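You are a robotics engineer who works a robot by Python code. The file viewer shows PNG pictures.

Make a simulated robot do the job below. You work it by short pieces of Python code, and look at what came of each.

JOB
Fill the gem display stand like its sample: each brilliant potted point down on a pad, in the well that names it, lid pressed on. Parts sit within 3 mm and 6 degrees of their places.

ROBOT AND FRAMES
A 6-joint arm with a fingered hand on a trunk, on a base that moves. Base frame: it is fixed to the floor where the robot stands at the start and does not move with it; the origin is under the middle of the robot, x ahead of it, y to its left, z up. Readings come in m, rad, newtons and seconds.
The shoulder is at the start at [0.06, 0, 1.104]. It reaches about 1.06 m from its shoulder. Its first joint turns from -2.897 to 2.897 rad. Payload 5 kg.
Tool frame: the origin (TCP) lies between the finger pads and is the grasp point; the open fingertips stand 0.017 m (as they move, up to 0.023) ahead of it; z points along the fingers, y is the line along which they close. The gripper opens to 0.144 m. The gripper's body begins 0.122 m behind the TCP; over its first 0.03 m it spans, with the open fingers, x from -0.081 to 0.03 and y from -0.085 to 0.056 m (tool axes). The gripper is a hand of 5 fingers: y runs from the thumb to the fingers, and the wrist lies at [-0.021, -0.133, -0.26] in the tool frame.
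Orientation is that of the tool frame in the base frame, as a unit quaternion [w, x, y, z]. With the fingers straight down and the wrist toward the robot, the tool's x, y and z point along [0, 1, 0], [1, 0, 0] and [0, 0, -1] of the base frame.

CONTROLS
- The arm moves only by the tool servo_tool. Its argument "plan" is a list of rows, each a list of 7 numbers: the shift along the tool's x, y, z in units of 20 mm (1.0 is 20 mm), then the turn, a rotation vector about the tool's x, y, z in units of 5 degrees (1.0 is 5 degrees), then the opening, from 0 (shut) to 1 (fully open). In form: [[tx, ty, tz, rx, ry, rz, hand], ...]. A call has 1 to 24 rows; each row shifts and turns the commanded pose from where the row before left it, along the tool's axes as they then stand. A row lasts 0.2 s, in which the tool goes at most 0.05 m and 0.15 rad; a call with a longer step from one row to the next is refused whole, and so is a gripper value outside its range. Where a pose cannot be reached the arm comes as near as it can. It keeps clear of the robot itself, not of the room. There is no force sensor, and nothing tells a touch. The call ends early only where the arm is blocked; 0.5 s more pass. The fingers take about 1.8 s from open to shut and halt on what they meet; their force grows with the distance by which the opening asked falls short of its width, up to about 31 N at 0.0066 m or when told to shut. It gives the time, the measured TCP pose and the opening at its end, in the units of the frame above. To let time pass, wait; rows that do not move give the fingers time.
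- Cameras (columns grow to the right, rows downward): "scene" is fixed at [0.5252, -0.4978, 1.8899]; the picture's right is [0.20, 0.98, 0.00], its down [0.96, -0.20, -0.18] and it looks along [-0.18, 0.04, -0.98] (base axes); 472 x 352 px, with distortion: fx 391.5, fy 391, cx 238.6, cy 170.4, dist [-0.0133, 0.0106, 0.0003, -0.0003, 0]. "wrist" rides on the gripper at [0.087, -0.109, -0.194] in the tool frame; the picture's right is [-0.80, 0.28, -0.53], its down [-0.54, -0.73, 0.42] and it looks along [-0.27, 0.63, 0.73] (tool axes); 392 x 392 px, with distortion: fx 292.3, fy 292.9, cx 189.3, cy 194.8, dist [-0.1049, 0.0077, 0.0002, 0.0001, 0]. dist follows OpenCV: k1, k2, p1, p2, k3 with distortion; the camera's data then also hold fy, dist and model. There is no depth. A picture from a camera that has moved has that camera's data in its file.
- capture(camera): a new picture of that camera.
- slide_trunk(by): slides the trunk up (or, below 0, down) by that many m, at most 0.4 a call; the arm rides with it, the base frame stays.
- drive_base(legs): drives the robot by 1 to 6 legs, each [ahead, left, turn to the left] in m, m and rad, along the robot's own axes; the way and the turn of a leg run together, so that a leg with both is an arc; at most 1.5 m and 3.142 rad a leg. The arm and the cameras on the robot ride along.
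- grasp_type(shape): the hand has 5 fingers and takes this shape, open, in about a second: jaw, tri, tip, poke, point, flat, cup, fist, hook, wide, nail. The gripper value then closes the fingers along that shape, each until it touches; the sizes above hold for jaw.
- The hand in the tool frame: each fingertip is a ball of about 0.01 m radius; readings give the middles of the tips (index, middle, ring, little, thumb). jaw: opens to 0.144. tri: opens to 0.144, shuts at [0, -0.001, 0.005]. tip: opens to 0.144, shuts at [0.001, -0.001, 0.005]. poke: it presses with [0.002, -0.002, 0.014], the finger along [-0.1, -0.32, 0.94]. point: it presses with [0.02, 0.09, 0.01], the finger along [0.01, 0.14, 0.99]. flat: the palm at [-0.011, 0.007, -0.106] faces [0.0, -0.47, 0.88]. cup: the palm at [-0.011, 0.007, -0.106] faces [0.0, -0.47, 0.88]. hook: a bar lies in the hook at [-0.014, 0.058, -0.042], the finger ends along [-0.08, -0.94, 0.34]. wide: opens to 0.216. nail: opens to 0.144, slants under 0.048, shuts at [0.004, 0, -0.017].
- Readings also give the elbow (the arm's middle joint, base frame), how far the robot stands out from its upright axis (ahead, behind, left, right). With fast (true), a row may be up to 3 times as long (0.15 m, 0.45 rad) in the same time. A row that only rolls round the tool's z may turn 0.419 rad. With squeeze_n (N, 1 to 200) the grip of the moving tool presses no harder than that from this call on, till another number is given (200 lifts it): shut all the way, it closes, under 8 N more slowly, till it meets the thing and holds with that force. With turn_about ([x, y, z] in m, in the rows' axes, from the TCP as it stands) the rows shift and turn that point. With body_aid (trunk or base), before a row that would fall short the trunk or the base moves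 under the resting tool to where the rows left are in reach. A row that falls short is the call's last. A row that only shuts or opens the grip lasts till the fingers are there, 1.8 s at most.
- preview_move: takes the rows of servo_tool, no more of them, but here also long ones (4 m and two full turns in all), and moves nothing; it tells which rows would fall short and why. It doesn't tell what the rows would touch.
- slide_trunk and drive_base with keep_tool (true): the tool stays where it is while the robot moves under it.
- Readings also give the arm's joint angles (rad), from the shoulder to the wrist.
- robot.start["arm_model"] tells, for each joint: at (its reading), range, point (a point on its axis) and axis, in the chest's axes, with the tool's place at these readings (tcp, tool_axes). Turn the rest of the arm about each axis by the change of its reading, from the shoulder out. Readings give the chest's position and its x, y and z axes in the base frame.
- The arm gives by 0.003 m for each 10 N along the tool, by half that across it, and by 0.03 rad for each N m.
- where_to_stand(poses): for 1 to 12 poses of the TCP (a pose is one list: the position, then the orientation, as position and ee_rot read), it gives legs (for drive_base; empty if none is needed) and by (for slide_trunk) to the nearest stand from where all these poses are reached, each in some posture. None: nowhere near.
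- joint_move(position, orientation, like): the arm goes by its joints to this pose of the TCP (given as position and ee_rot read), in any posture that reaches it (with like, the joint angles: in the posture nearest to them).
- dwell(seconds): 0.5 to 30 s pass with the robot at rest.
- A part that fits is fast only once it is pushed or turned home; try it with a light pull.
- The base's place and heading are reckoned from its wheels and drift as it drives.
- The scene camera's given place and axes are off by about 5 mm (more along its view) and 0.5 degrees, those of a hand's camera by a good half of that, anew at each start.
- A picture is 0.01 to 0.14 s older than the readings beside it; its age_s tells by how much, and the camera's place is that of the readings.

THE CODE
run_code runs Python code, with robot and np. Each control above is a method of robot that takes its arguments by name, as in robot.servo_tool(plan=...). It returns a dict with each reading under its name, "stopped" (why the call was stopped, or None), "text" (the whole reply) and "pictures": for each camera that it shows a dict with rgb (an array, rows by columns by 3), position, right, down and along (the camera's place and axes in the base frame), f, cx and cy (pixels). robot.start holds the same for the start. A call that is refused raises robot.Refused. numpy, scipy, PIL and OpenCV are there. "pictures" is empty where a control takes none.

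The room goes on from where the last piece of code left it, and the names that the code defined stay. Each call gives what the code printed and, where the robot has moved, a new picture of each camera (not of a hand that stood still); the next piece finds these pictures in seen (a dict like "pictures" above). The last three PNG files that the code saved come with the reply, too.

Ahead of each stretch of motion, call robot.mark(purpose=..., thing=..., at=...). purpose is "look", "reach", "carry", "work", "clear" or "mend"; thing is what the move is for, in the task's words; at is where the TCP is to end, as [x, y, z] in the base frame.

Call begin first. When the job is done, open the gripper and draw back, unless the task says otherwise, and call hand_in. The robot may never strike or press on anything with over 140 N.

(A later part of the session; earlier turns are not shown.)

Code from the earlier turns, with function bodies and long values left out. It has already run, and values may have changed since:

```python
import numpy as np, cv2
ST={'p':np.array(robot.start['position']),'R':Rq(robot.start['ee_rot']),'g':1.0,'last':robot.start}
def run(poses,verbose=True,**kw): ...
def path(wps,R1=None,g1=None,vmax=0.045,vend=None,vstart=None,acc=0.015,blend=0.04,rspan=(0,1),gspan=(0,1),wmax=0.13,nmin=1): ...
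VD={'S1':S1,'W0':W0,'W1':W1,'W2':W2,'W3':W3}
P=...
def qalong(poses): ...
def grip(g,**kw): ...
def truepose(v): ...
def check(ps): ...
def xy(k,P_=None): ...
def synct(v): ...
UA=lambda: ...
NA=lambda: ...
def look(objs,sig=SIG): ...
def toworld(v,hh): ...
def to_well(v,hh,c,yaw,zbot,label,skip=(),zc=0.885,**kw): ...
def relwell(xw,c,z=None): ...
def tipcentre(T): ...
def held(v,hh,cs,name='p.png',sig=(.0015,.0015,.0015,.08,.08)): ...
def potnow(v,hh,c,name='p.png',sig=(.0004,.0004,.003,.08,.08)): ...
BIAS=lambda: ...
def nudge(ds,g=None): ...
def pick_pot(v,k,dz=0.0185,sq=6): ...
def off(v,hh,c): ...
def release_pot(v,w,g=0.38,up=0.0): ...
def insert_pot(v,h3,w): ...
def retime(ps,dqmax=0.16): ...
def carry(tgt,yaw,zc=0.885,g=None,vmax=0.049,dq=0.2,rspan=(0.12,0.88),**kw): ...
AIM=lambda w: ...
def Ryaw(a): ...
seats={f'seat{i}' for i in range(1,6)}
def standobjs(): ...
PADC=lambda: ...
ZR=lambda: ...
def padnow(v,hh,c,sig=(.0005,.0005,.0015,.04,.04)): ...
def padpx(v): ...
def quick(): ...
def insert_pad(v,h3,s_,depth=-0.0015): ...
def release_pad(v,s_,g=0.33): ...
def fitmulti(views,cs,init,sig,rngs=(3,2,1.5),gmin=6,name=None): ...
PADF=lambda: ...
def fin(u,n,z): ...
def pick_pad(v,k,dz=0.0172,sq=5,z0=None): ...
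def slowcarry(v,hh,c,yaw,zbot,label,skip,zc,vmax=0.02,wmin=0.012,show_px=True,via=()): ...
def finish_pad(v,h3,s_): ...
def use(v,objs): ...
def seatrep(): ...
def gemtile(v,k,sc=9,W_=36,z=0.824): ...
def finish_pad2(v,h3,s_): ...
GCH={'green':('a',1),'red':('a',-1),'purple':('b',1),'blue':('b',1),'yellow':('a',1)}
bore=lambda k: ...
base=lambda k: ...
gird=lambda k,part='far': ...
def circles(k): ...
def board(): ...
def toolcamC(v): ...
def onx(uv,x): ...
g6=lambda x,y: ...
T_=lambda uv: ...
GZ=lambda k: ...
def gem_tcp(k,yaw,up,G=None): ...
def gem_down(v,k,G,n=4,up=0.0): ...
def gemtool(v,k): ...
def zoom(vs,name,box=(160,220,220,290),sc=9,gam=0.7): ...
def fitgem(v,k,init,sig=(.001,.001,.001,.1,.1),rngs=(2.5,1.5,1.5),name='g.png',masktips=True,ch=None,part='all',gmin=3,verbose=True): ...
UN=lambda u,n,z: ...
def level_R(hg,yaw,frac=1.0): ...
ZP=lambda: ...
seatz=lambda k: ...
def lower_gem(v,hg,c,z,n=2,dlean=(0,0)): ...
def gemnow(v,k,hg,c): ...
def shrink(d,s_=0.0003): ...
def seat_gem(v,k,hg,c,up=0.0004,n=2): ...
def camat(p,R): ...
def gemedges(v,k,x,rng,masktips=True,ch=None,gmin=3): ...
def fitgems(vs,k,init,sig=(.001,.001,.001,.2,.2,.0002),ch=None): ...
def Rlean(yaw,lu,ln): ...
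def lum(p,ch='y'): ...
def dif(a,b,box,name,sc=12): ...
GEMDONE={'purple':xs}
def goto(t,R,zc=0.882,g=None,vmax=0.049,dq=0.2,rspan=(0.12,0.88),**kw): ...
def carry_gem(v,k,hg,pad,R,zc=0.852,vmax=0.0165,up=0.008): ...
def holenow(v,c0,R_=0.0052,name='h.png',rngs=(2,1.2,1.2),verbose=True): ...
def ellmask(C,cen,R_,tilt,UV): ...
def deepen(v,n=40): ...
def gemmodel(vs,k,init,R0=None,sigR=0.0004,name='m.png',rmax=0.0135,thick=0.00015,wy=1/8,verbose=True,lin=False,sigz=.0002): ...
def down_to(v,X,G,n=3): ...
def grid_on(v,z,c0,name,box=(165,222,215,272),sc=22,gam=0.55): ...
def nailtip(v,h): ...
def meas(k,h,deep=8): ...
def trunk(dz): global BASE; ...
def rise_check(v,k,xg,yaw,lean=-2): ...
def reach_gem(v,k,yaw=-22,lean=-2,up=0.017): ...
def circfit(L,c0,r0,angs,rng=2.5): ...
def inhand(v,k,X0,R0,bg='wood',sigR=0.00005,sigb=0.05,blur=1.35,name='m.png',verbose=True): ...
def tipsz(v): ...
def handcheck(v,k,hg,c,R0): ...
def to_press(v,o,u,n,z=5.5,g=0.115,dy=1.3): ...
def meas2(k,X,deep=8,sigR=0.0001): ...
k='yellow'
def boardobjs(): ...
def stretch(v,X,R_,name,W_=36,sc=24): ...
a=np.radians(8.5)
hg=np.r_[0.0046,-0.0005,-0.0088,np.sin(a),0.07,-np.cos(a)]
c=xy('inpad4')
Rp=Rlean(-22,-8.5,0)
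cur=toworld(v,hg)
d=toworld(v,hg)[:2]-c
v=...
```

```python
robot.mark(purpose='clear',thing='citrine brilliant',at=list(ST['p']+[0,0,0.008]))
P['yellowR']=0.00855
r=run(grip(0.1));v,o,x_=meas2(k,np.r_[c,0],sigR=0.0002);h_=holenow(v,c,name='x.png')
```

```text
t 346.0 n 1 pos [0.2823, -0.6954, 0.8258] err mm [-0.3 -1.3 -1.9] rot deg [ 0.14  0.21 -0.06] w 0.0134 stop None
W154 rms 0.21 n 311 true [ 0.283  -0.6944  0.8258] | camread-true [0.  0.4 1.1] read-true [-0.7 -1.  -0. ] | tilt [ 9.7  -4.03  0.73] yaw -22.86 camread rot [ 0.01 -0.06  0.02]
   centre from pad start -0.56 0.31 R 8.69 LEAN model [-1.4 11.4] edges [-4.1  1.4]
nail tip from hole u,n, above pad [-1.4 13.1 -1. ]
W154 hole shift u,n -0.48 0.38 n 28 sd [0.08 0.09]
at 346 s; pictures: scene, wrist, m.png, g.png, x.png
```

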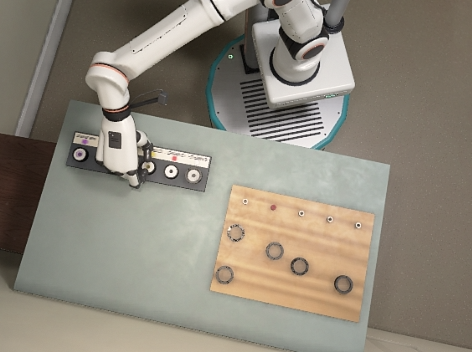

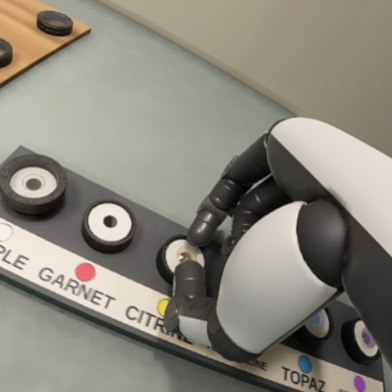

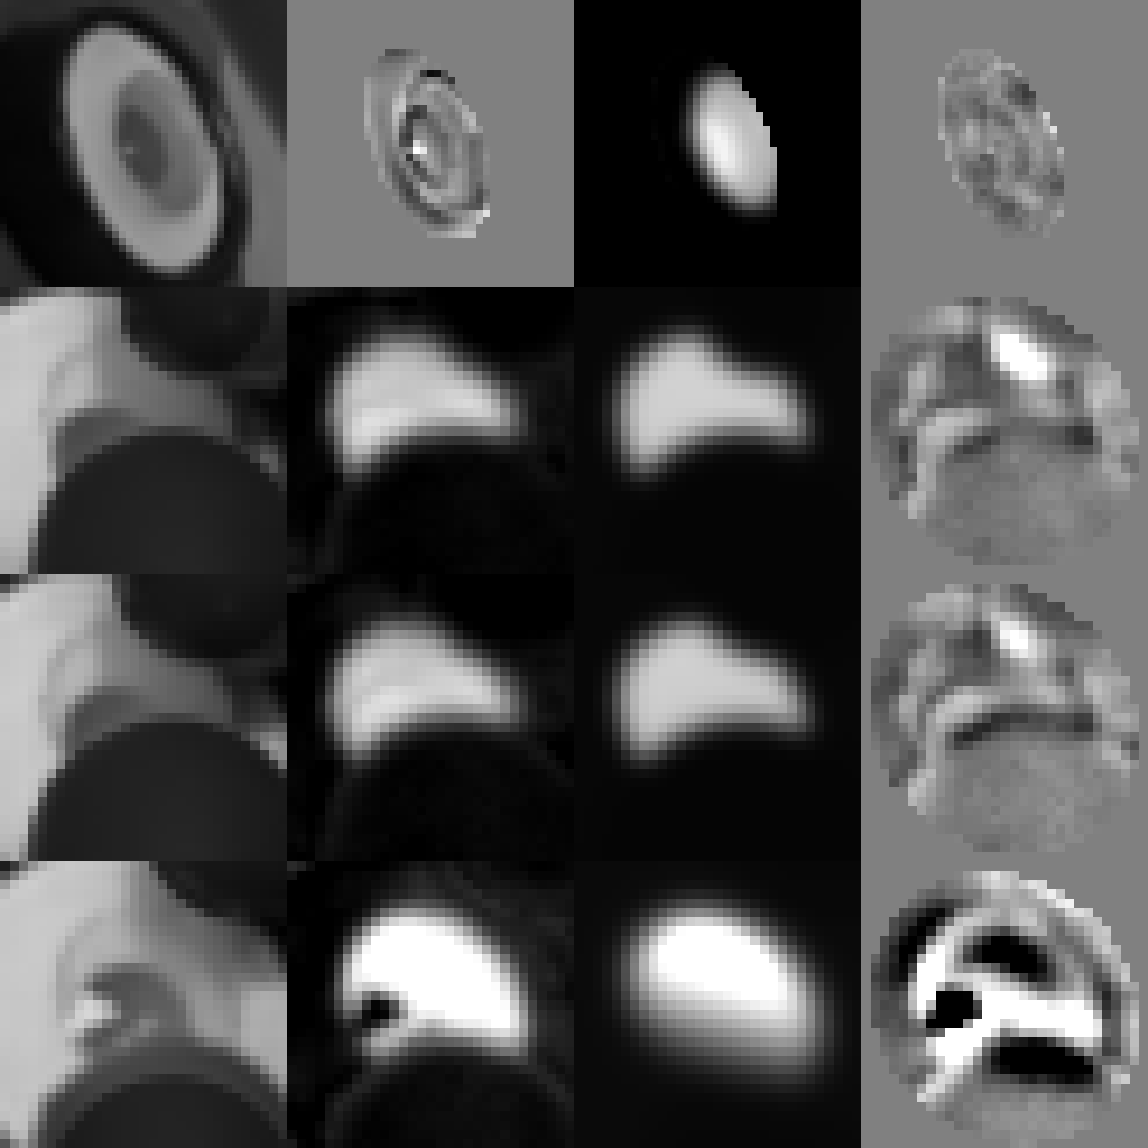

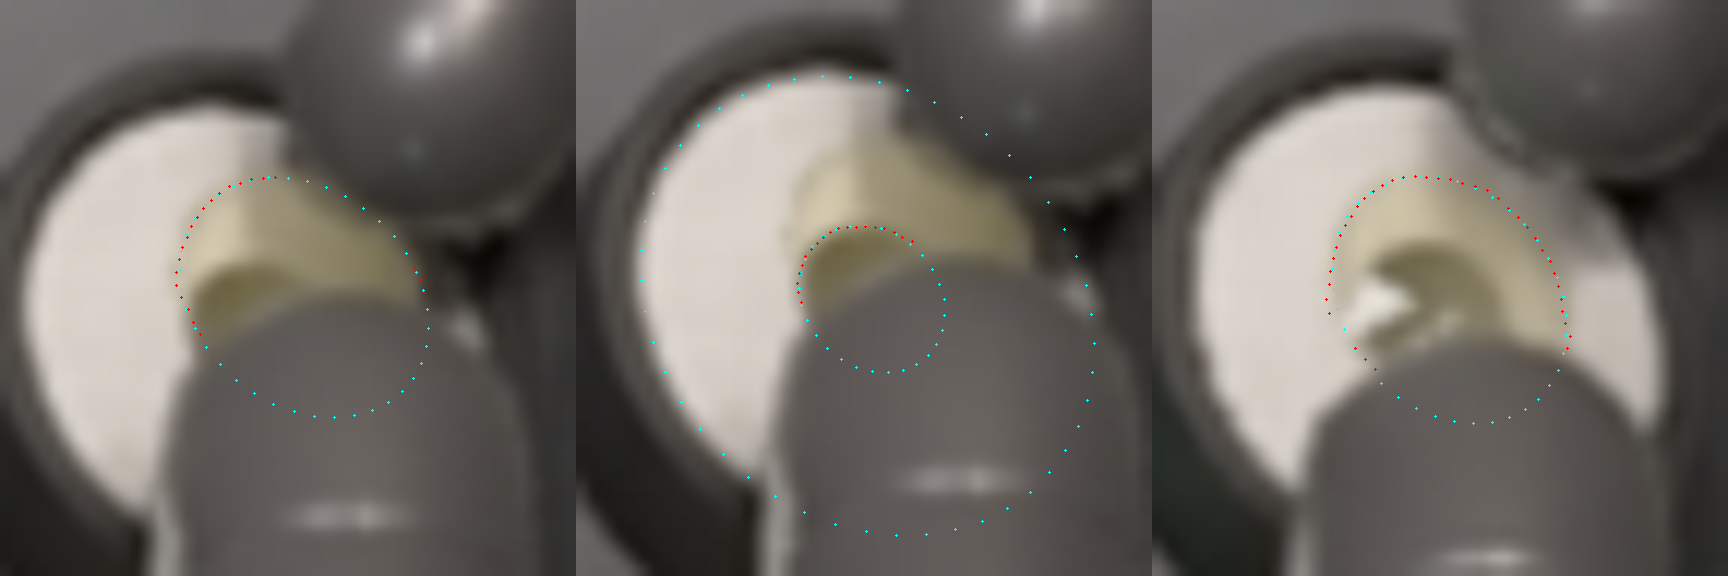

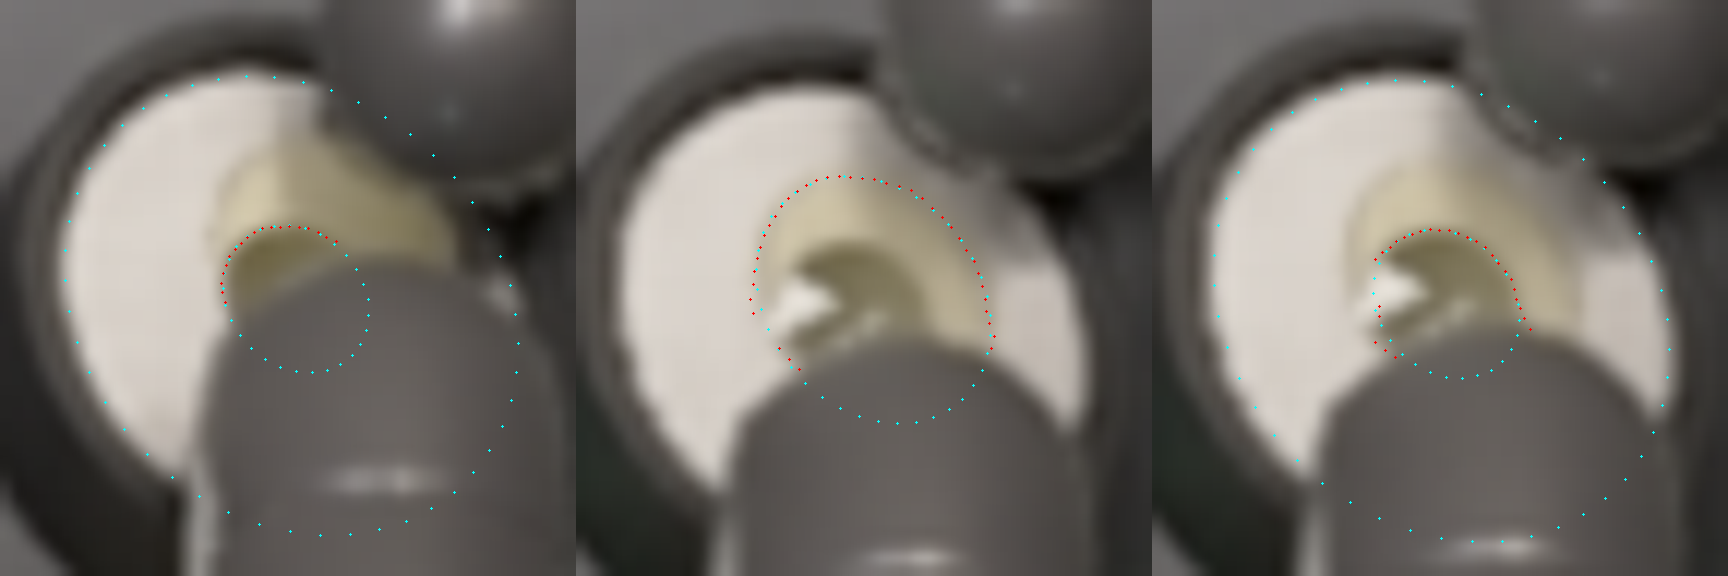

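```python
synct(v);xg=fitgem(v,k,np.r_[h_,seatz(k)],sig=(.001,.001,.0001,.2,.2),verbose=False)
Rn=Rlean(-22,-3,0);t=xg[:3]-Rn@np.array([0.0040,0.0085,0.0005])
ps=path([ST['p']+[0,0,0.0075],t],Rn,0.115,vmax=0.005,acc=0.003,vstart=0.003,vend=0.002,blend=0.003,rspan=(0.3,1),gspan=(0.3,1));print(len(ps),(t-ST['p']).round(4))
r=run(ps);v,o,x_=meas2(k,xg,sigR=0.0003);xm=gemmodel([v],k,x_[:3],name='m2.png')
```

```text
4 [-0.0098  0.0025  0.0078]
t 347.2 n 4 pos [0.2729, -0.6925, 0.8336] err mm [-0.3 -0.6 -0. ] rot deg [0.   0.04 0.31] w 0.0171 stop None
W155 rms 0.21 n 311 true [ 0.2722 -0.692   0.8347] | camread-true [-0.2  0.6 -0.3] read-true [ 0.7 -0.5 -1.1] | tilt [ 2.81 -1.21  0.22] yaw -21.94 camread rot [-0.05  0.01  0.06]
   centre from pad start -0.49 0.38 R 8.65 LEAN model [-5.   3.6] edges [-6.2  2.3]
nail tip from hole u,n, above pad [-1.1  4.   9.4]
['W155'] yellow [ 0.283  -0.6919  0.8336] R 8.69 LEANS u,n [-4.9  3. ] sd [0.2 0.2] blur [ 0.8   1.18 -0.31] rms 1.64 shadow [ 2.1 -6.1  0.8] 2.04 hole u,n [ 0.66 -0.75  0.03]
at 347 s; pictures: scene, wrist, m.png, g.png, m2.png
```

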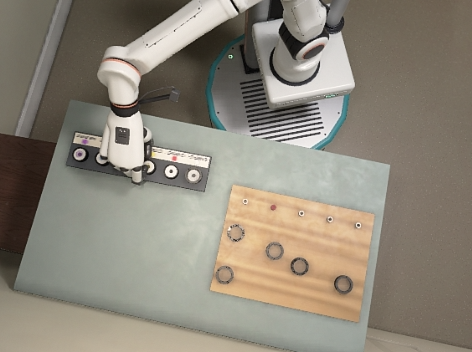

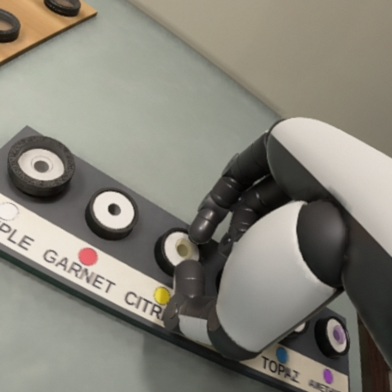

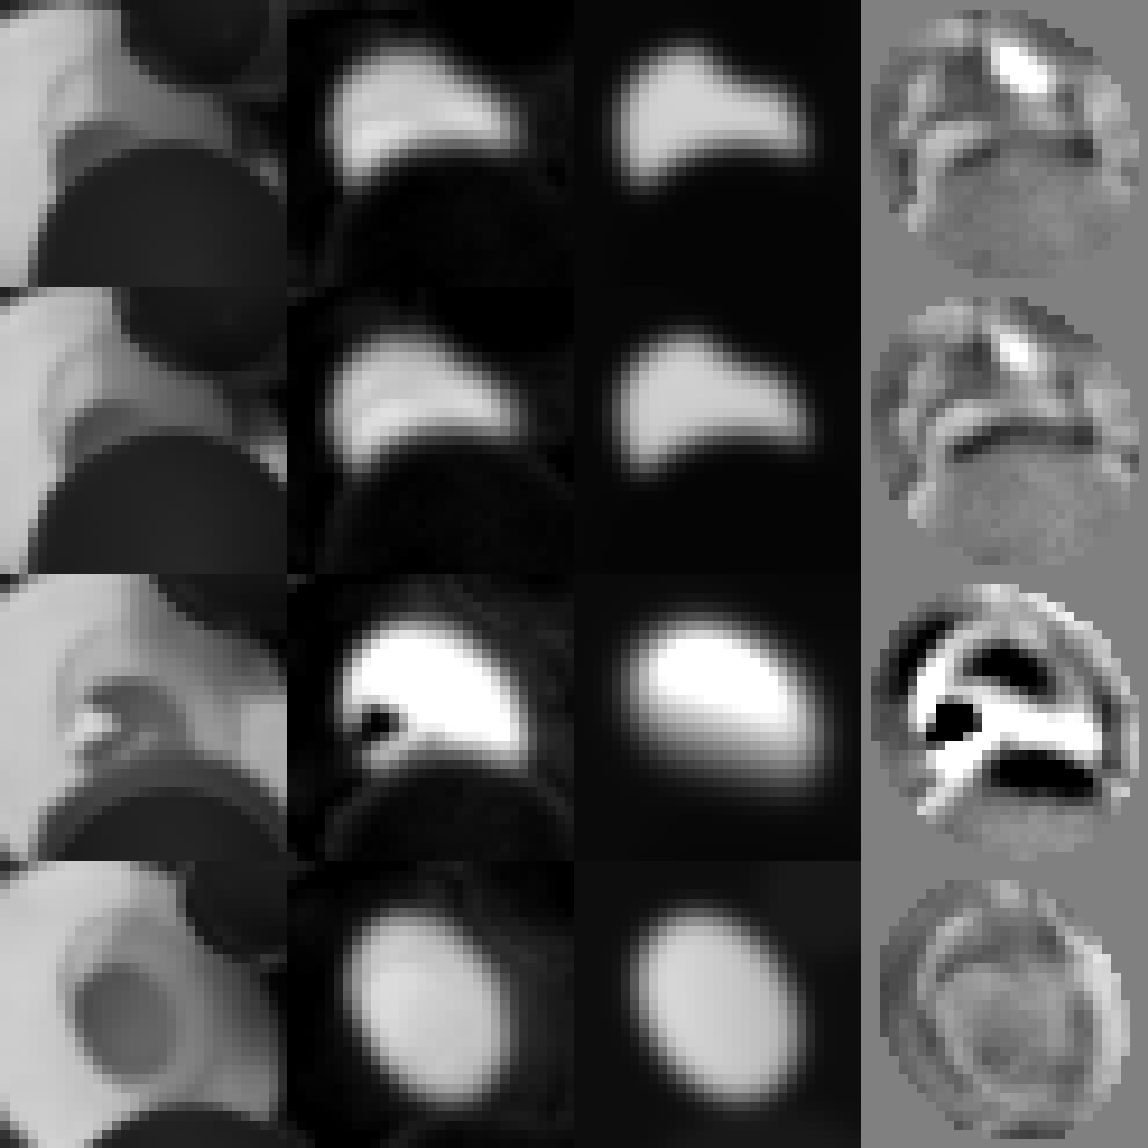

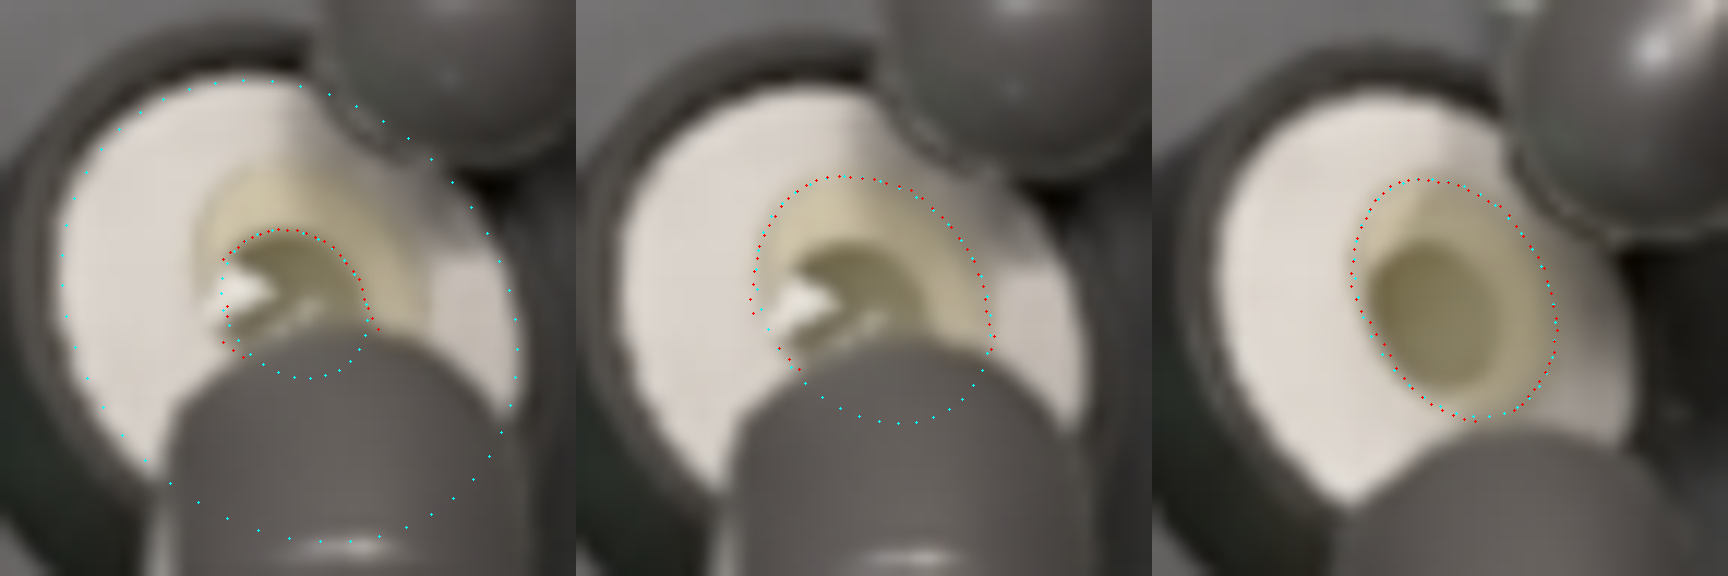

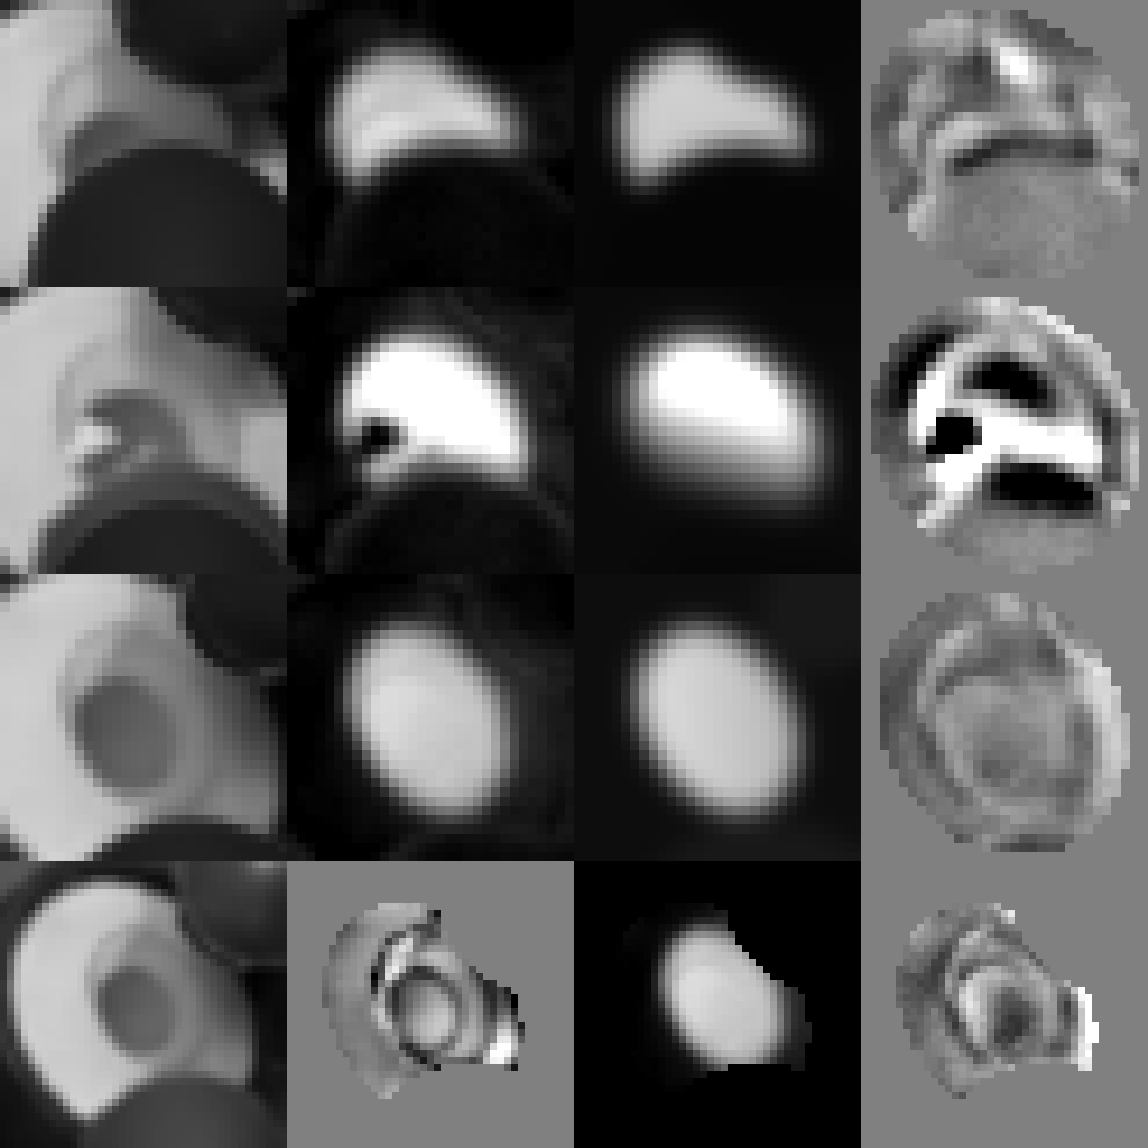

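```python
P['yellowR']=0.00865;XY=x_[:2].copy()
def press_tcp(v,XY,az,yaw,rad,z):
    """TCP that puts the estimated index nail tip at this azimuth (base, deg), radius and height"""
    R=Ryaw(yaw);ey=R[:,1].copy();ey[2]=0;ey/=np.linalg.norm(ey);a=np.radians(az);ea=np.array([np.cos(a),np.sin(a),0])
    ball=np.r_[XY,ZP()+z+0.0123]+(rad+0.0045)*ea;return ball-R@VD[v]['tips'][0],R
synct(v)
for yaw in (70,80,90):
    t,Rn=press_tcp(v,XY,100,yaw,0.0069,0.0075)
    ps=path([ST['p']+[0,0,0.006],t+[0,0,0.007],t],Rn,vmax=0.02,acc=0.004,blend=0.01,rspan=(0.05,0.95),wmax=0.14);print(yaw,len(ps),t.round(4));check(ps[:24]);print(qalong(ps)[-1].round(2))
print(ST['last']['joint angles'])
```

```text
70 20 [ 0.2784 -0.699   0.833 ]
20 would fall short: row 15, 16, 17 (row 15: joint 6 at its end (1 is at the shoulder); short by 0.001 m and 0.105 rad; the last pose is in reach with the trunk moved by 0.05 m; with body_aid the robot looks for a place from which the rows are in reach) | min q6 1.11 max dq [0.02 0.06 0.   0.1  0.12 0.15 0.17]
[ 1.18  0.67  0.    0.98 -0.34  2.29 -3.  ]
80 22 [ 0.2816 -0.6992  0.833 ]
22 would fall short: row 15, 16, 17, 18, 19 (row 15: joint 6 at its end (1 is at the shoulder); short by 0.001 m and 0.105 rad; the last pose is in reach with the trunk moved by 0.1 m; with body_aid the robot looks for a place from which the rows are in reach) | min q6 1.11 max dq [0.02 0.07 0.   0.11 0.14 0.16 0.18]
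[ 1.13  0.63  0.    1.04 -0.38  2.21 -3.  ]
90 24 [ 0.2849 -0.6988  0.833 ]
24 would fall short: row 15, 16, 17, 18, 19, 20 (row 15: joint 6 at its end (1 is at the shoulder); short by 0.002 m and 0.07 rad; the last pose is in reach with the trunk moved by 0.15 m; with body_aid the robot looks for a place from which the rows are in reach) | min q6 1.11 max dq [0.03 0.07 0.   0.12 0.15 0.18 0.2 ]
[ 1.07  0.58  0.    1.1  -0.42  2.13 -3.  ]
[1.299, 0.171, 0.0, 1.721, 0.44, 1.107, -1.555]
at 347 s; pictures: scene, wrist
```

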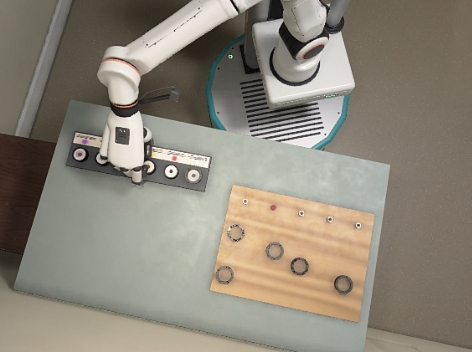

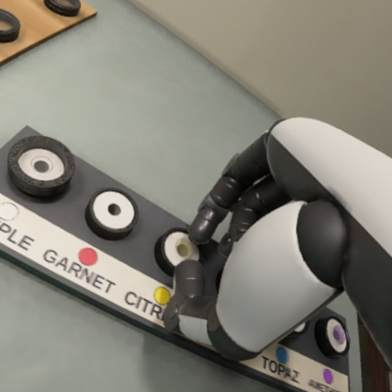

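```python
synct(v);t,Rn=press_tcp(v,XY,103,36,0.0068,0.0058)
ps=path([ST['p']+[0,0,0.005],t+[0,0,0.006],t],Rn,vmax=0.02,acc=0.004,blend=0.01,rspan=(0.05,0.9),wmax=0.14);print(len(ps),t.round(4))
def balloff(v,XY):
    p=VD[v];tp,tR=truepose(v);d=tp+tR@p['tips'][0]-np.r_[XY[:2],ZP()];print('ball: azimuth',round(np.degrees(np.arctan2(d[1],d[0]))),'radial',round(np.linalg.norm(d[:2])*1e3,1),'tip height est',round(d[2]*1e3-12.3,1));return d
if check(ps):
    robot.mark(purpose='mend',thing='citrine brilliant that leans on its pad',at=list(t-[0,0,0.003]))
    r=run(ps);v,o,x_=meas2(k,x_,sigR=0.0002);balloff(v,x_)
```

```text
13 [ 0.2679 -0.6947  0.8313]
13 every row is in reach | min q6 1.12 max dq [0.01 0.06 0.   0.08 0.07 0.13 0.14]
t 350.0 n 13 pos [0.2673, -0.695, 0.8305] err mm [-0.6 -0.3 -0.8] rot deg [-0.17  0.2  -0.05] w 0.0171 stop None
W156 rms 0.2 n 252 true [ 0.2683 -0.6949  0.8311] | camread-true [-1.5 -0.2 -0.1] read-true [-1.  -0.1 -0.6] | tilt [-0.02  0.13  0.  ] yaw 35.95 camread rot [ 0.   -0.    0.02]
   centre from pad start -0.72 0.08 R 8.57 LEAN model [-5.1  3.6] edges [-7.8  3.2]
nail tip from hole u,n, above pad [ 5.6 -8.1  5.5]
ball: azimuth 99 radial 11.0 tip height est 5.5
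at 350 s; pictures: scene, wrist, m.png, g.png
```

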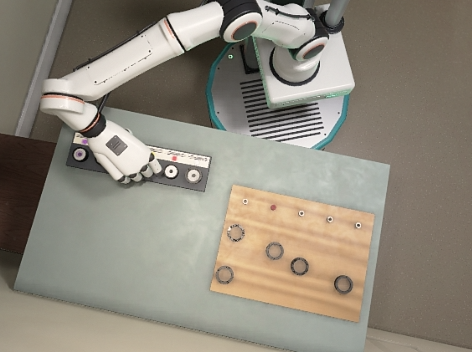

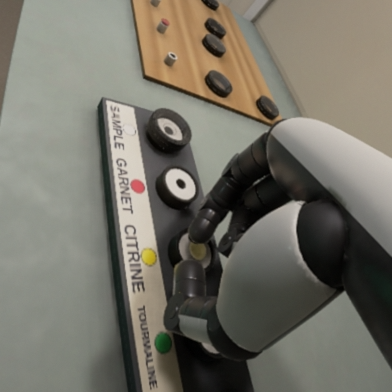

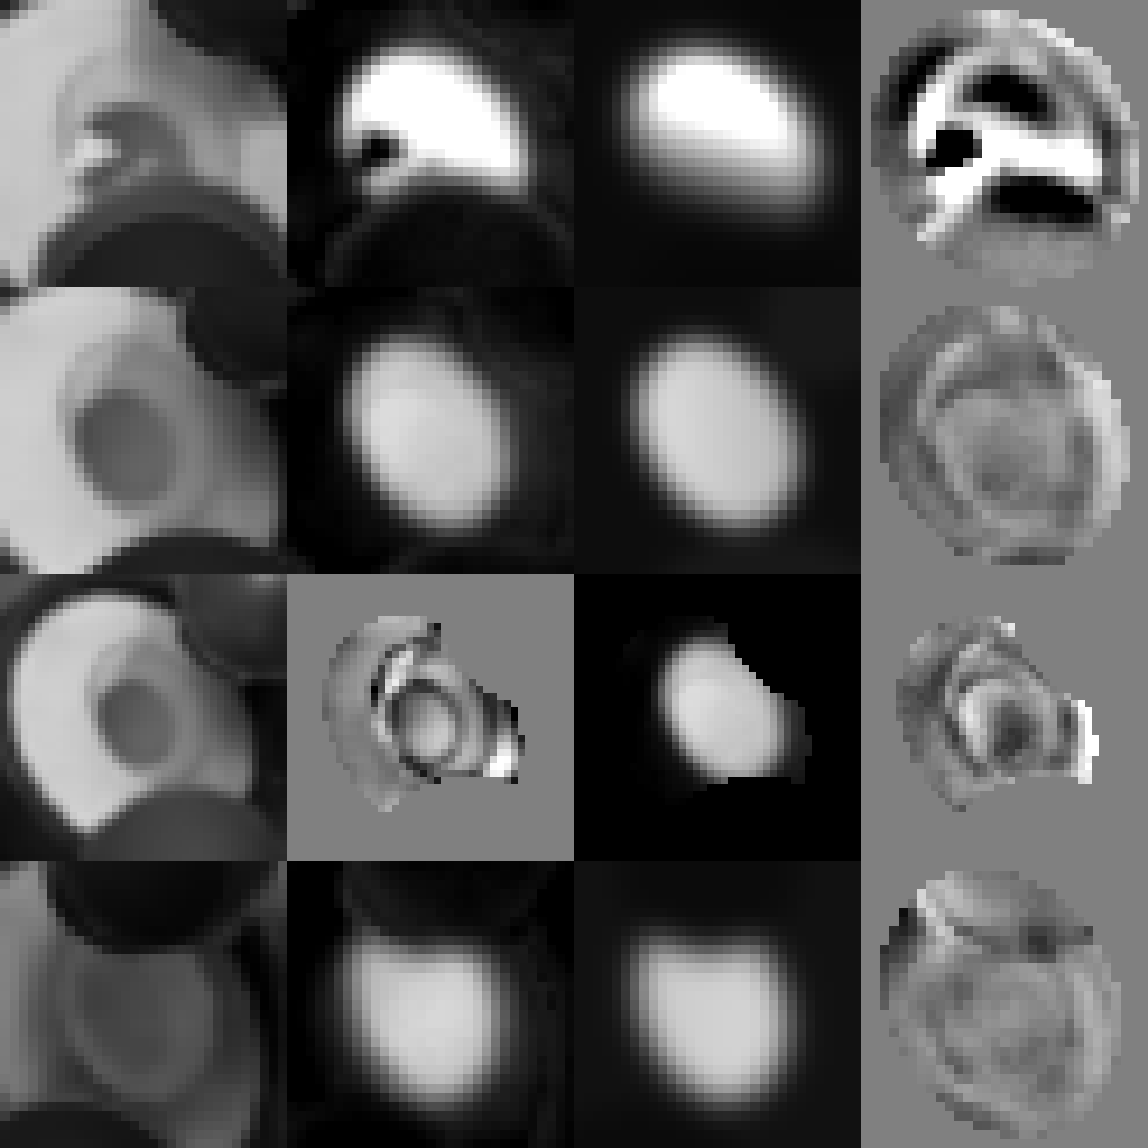

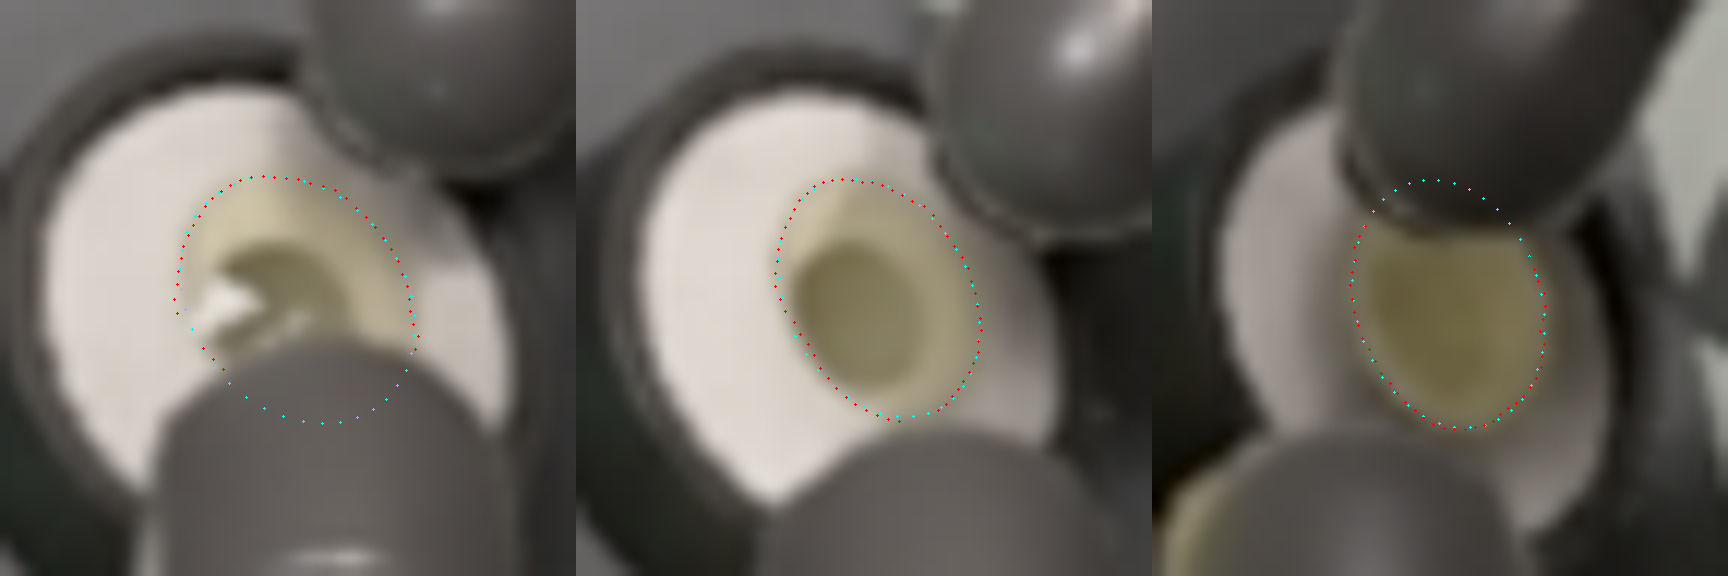

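```python
def leanof(x): a=np.array([x[4],-x[3],0]);return np.degrees([a@UA(),a@NA()])
l0=leanof(x_);e0=l0/np.linalg.norm(l0)
for dz in (-1.6,-0.8,-0.8):
    r=trunk(dz);v,o,x_=meas2(k,x_);balloff(v,x_);print('   along',round(leanof(x_)@e0,1))
    if leanof(x_)@e0<np.linalg.norm(l0)-1.8: break
```

```text
W157 rms 0.2 n 253 true [ 0.2686 -0.6949  0.8295] | camread-true [-1.1 -0.6  0.6] read-true [-0.1  0.7 -0.6] | tilt [-0.1   0.09 -0.  ] yaw 35.9 camread rot [-0.   -0.1   0.12]
   centre from pad start -0.69 0.01 R 8.66 LEAN model [-2.4  0.3] edges [-5.4 -1.3]
nail tip from hole u,n, above pad [ 5.8 -7.7  3.9]
ball: azimuth 97 radial 11.0 tip height est 3.9
   along 2.1
at 351 s; pictures: scene, wrist, m.png, g.png
```

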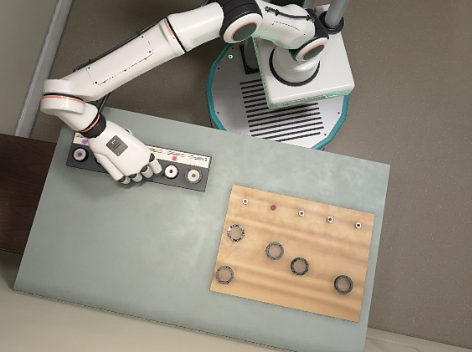

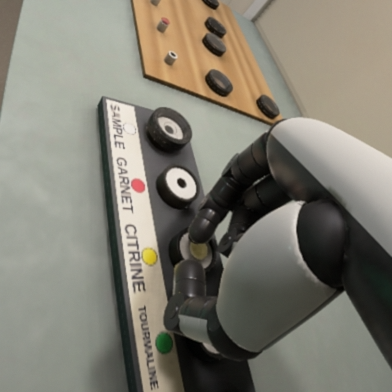

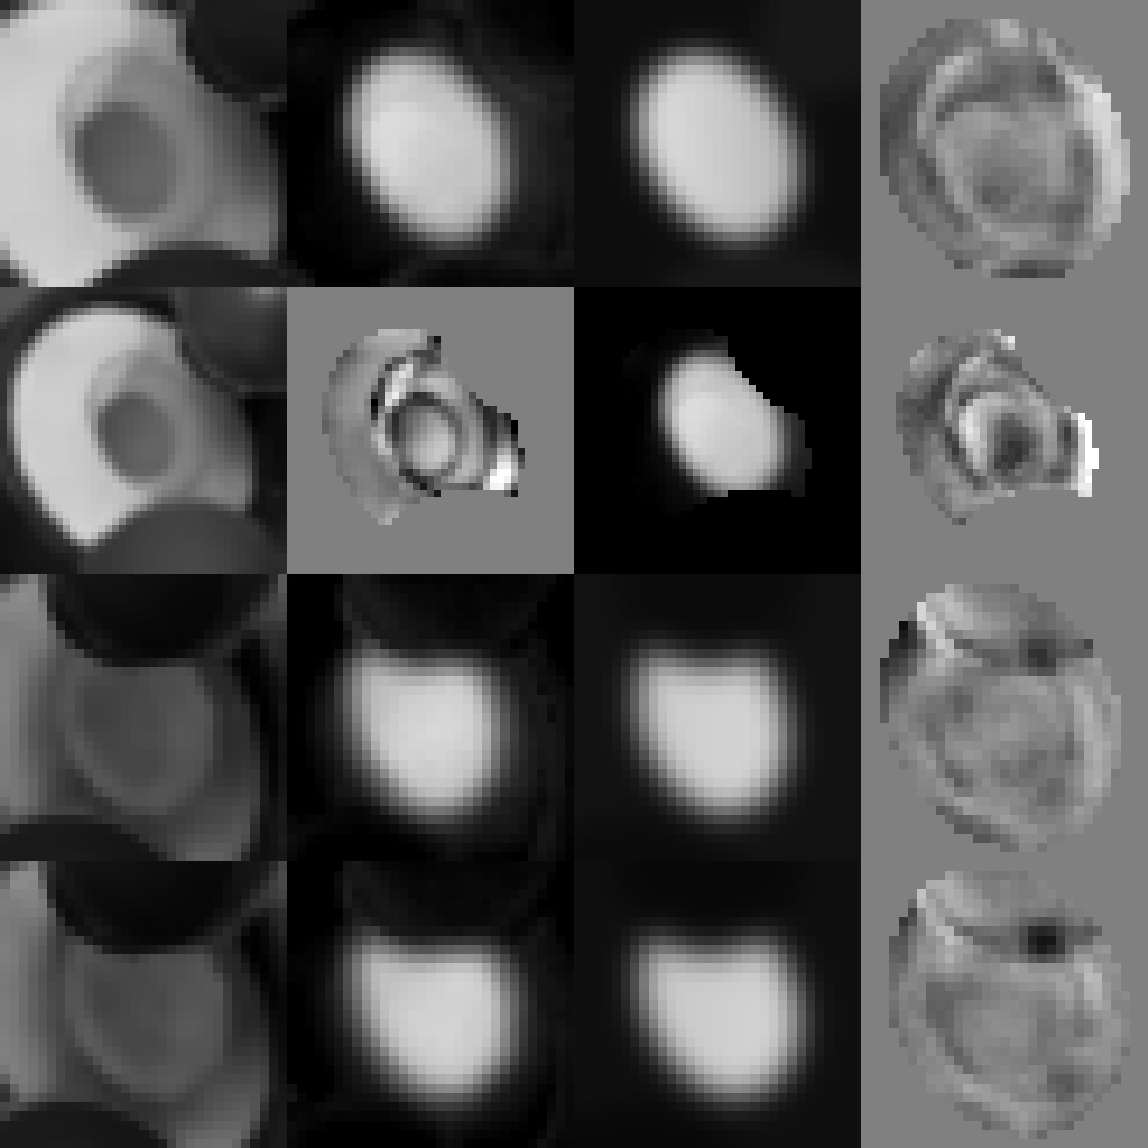

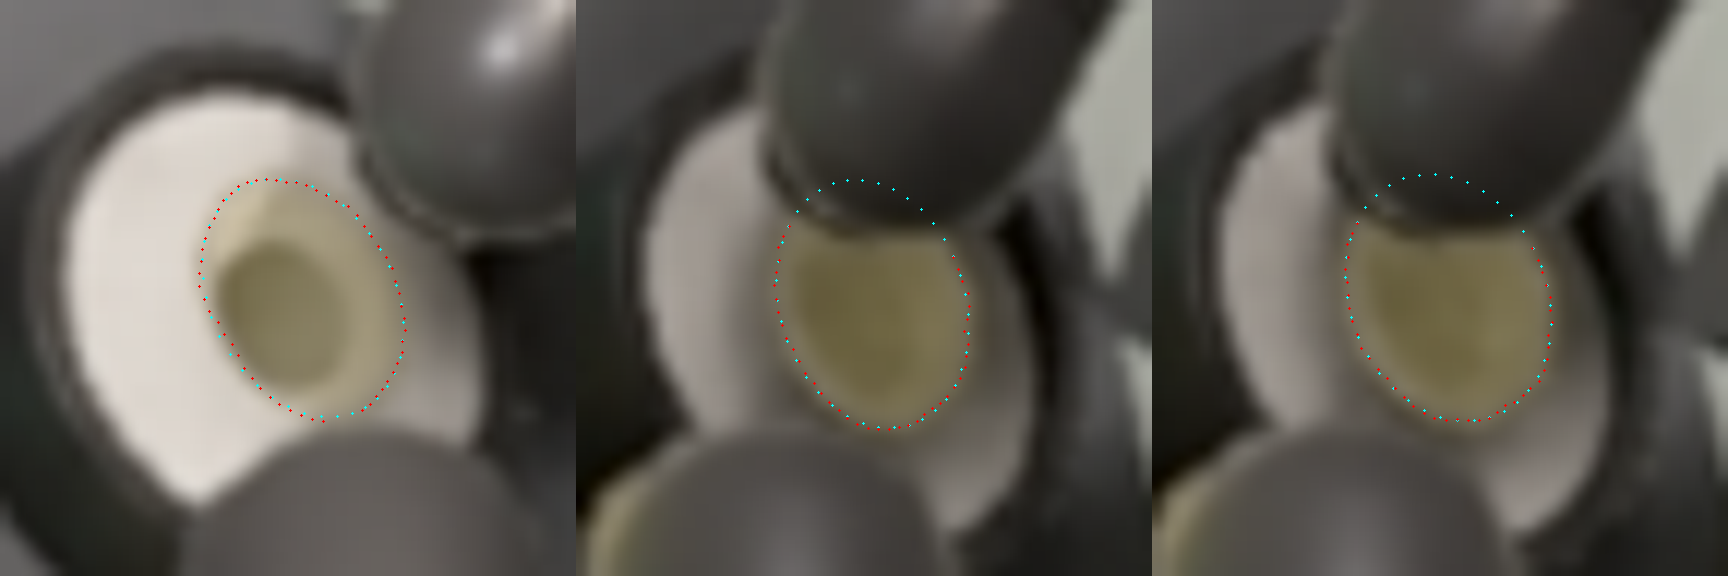

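```python
r=trunk(2.6);v,o,x_=meas2(k,x_,sigR=0.0002);balloff(v,x_);xm=gemmodel([v],k,x_[:3],name=None)
```

```text
W158 rms 0.2 n 260 true [ 0.2691 -0.6948  0.8313] | camread-true [0.6 0.1 0.6] read-true [-1.2  0.1 -0.4] | tilt [-0.08  0.07 -0.  ] yaw 35.88 camread rot [ 0.01 -0.12  0.03]
   centre from pad start -0.62 0.17 R 8.64 LEAN model [-3.1  0.4] edges [-6.1 -0.2]
nail tip from hole u,n, above pad [ 5.9 -7.4  5.7]
ball: azimuth 95 radial 11.0 tip height est 5.7
['W158'] yellow [ 0.2828 -0.6919  0.8339] R 8.61 LEANS u,n [-4.4  0.2] sd [0.5 0.3] blur [ 0.64  1.6  -0.54] rms 1.18 shadow [-2.7 -1.3  0. ] 1.48 hole u,n [0.95 1.63 0.12]
at 351 s; pictures: scene, wrist, m.png, g.png
```

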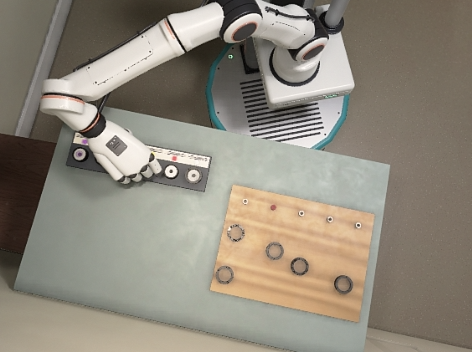

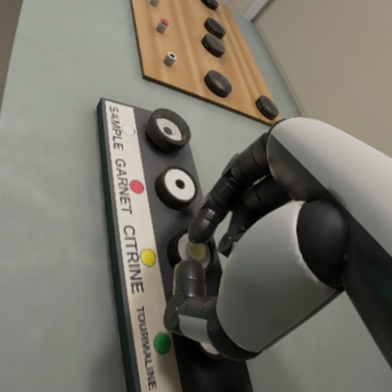

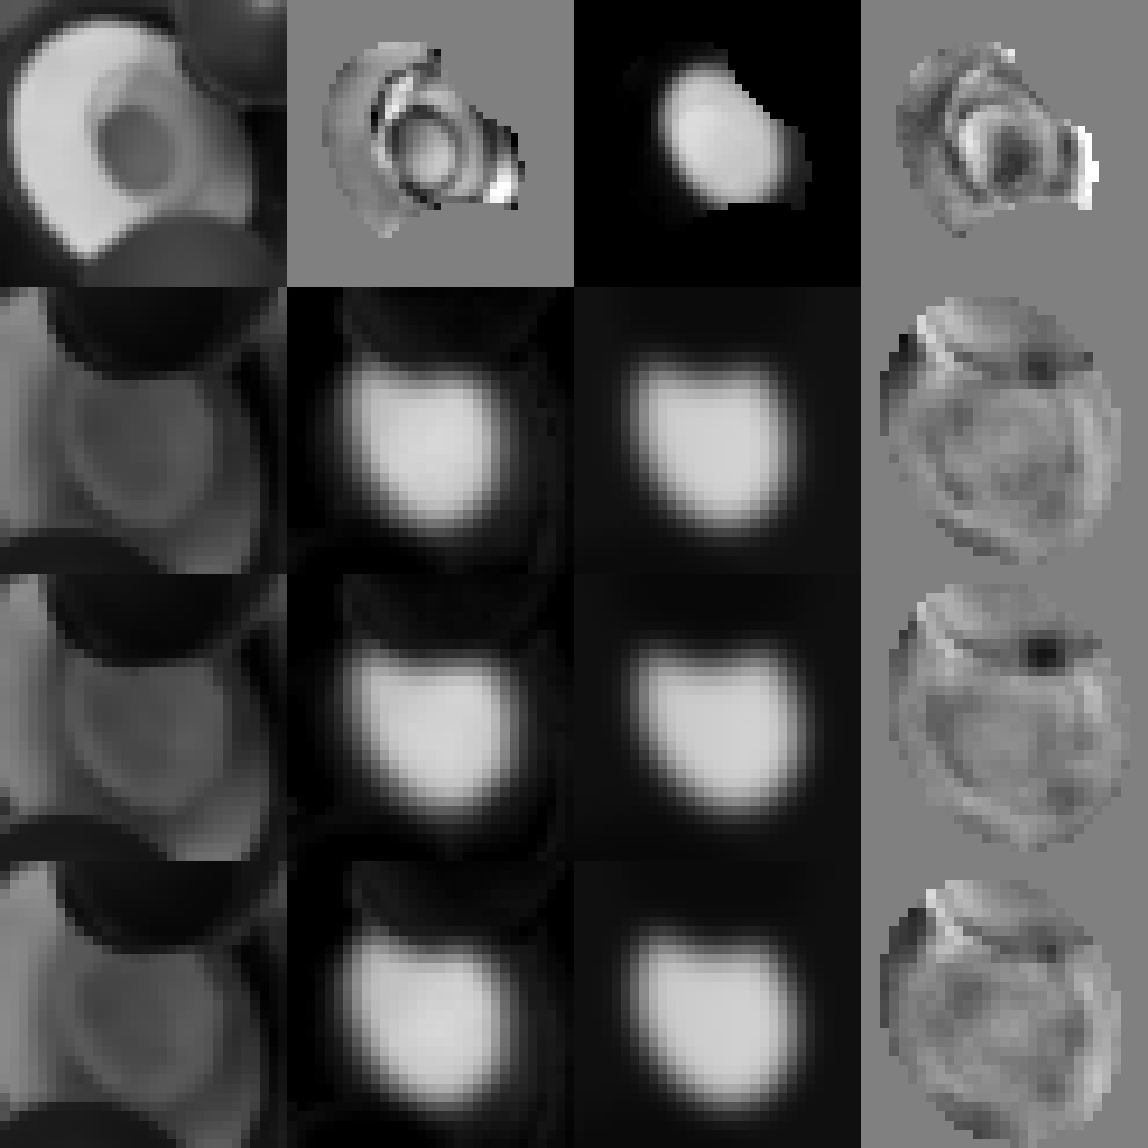

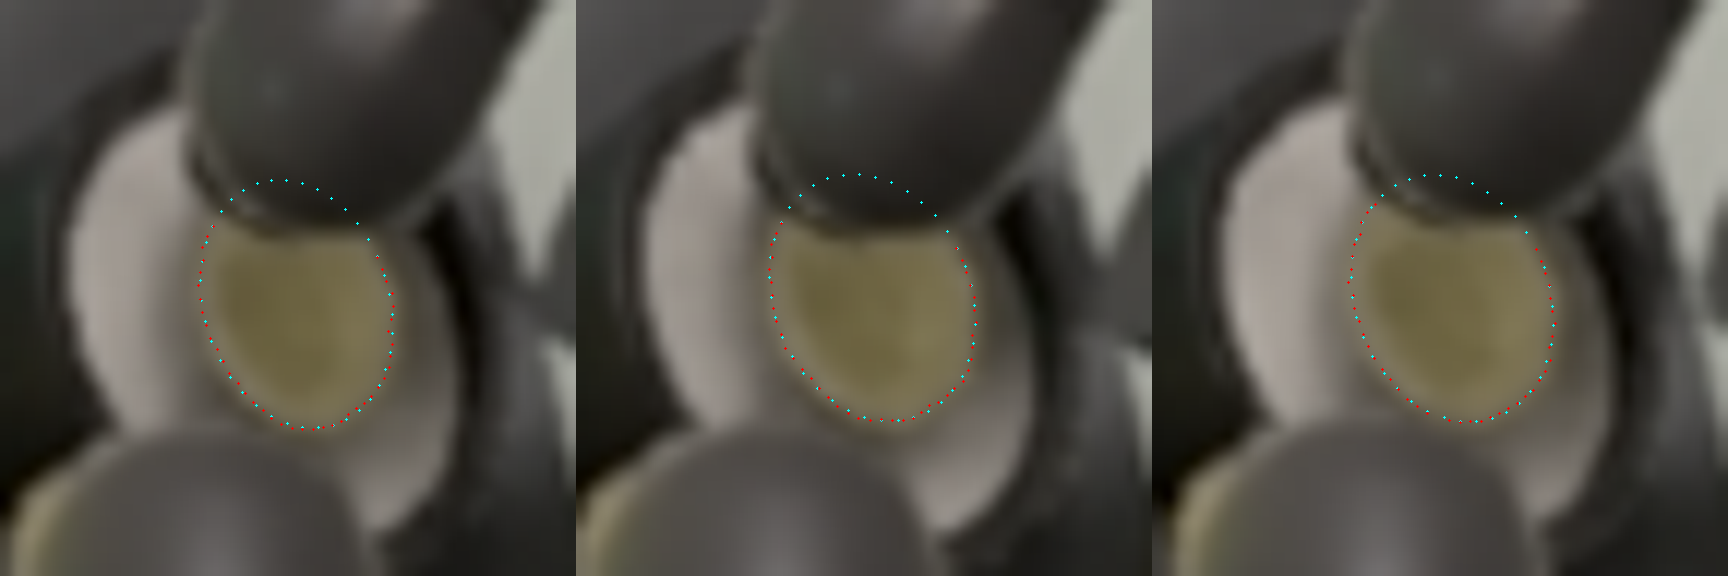

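```python
synct(v);t,Rn=press_tcp(v,x_[:2],64,36,0.0071,0.0052);d=t-ST['p'];print((d*1e3).round(1))
r=run([(ST['p']+d*[.3,.3,0]+[0,0,.0008],ST['R'].copy(),ST['g']),(ST['p']+d*[.8,.8,0]+[0,0,.0008],ST['R'].copy(),ST['g']),(t,ST['R'].copy(),ST['g'])])
v,o,x_=meas2(k,x_,sigR=0.0001);b=balloff(v,x_);l0=leanof(x_)
```

```text
[ 6.1 -0.5 -0.5]
t 352.1 n 3 pos [0.2746, -0.6952, 0.831] err mm [-0.7  0.1  0.3] rot deg [0.01 0.07 0.07] w 0.0172 stop None
W159 rms 0.21 n 281 true [ 0.2752 -0.6956  0.8314] | camread-true [-0.7  0.2 -0.8] read-true [-0.6  0.4 -0.4] | tilt [0.02 0.19 0.01] yaw 35.93 camread rot [ 0.03 -0.01  0.04]
   centre from pad start -0.54 0.56 R 8.49 LEAN model [-3.9 -0.8] edges [-5.   0.6]
nail tip from hole u,n, above pad [ 7.4 -1.9  5.8]
ball: azimuth 65 radial 11.2 tip height est 5.8
at 352 s; pictures: scene, wrist, m.png, g.png
```

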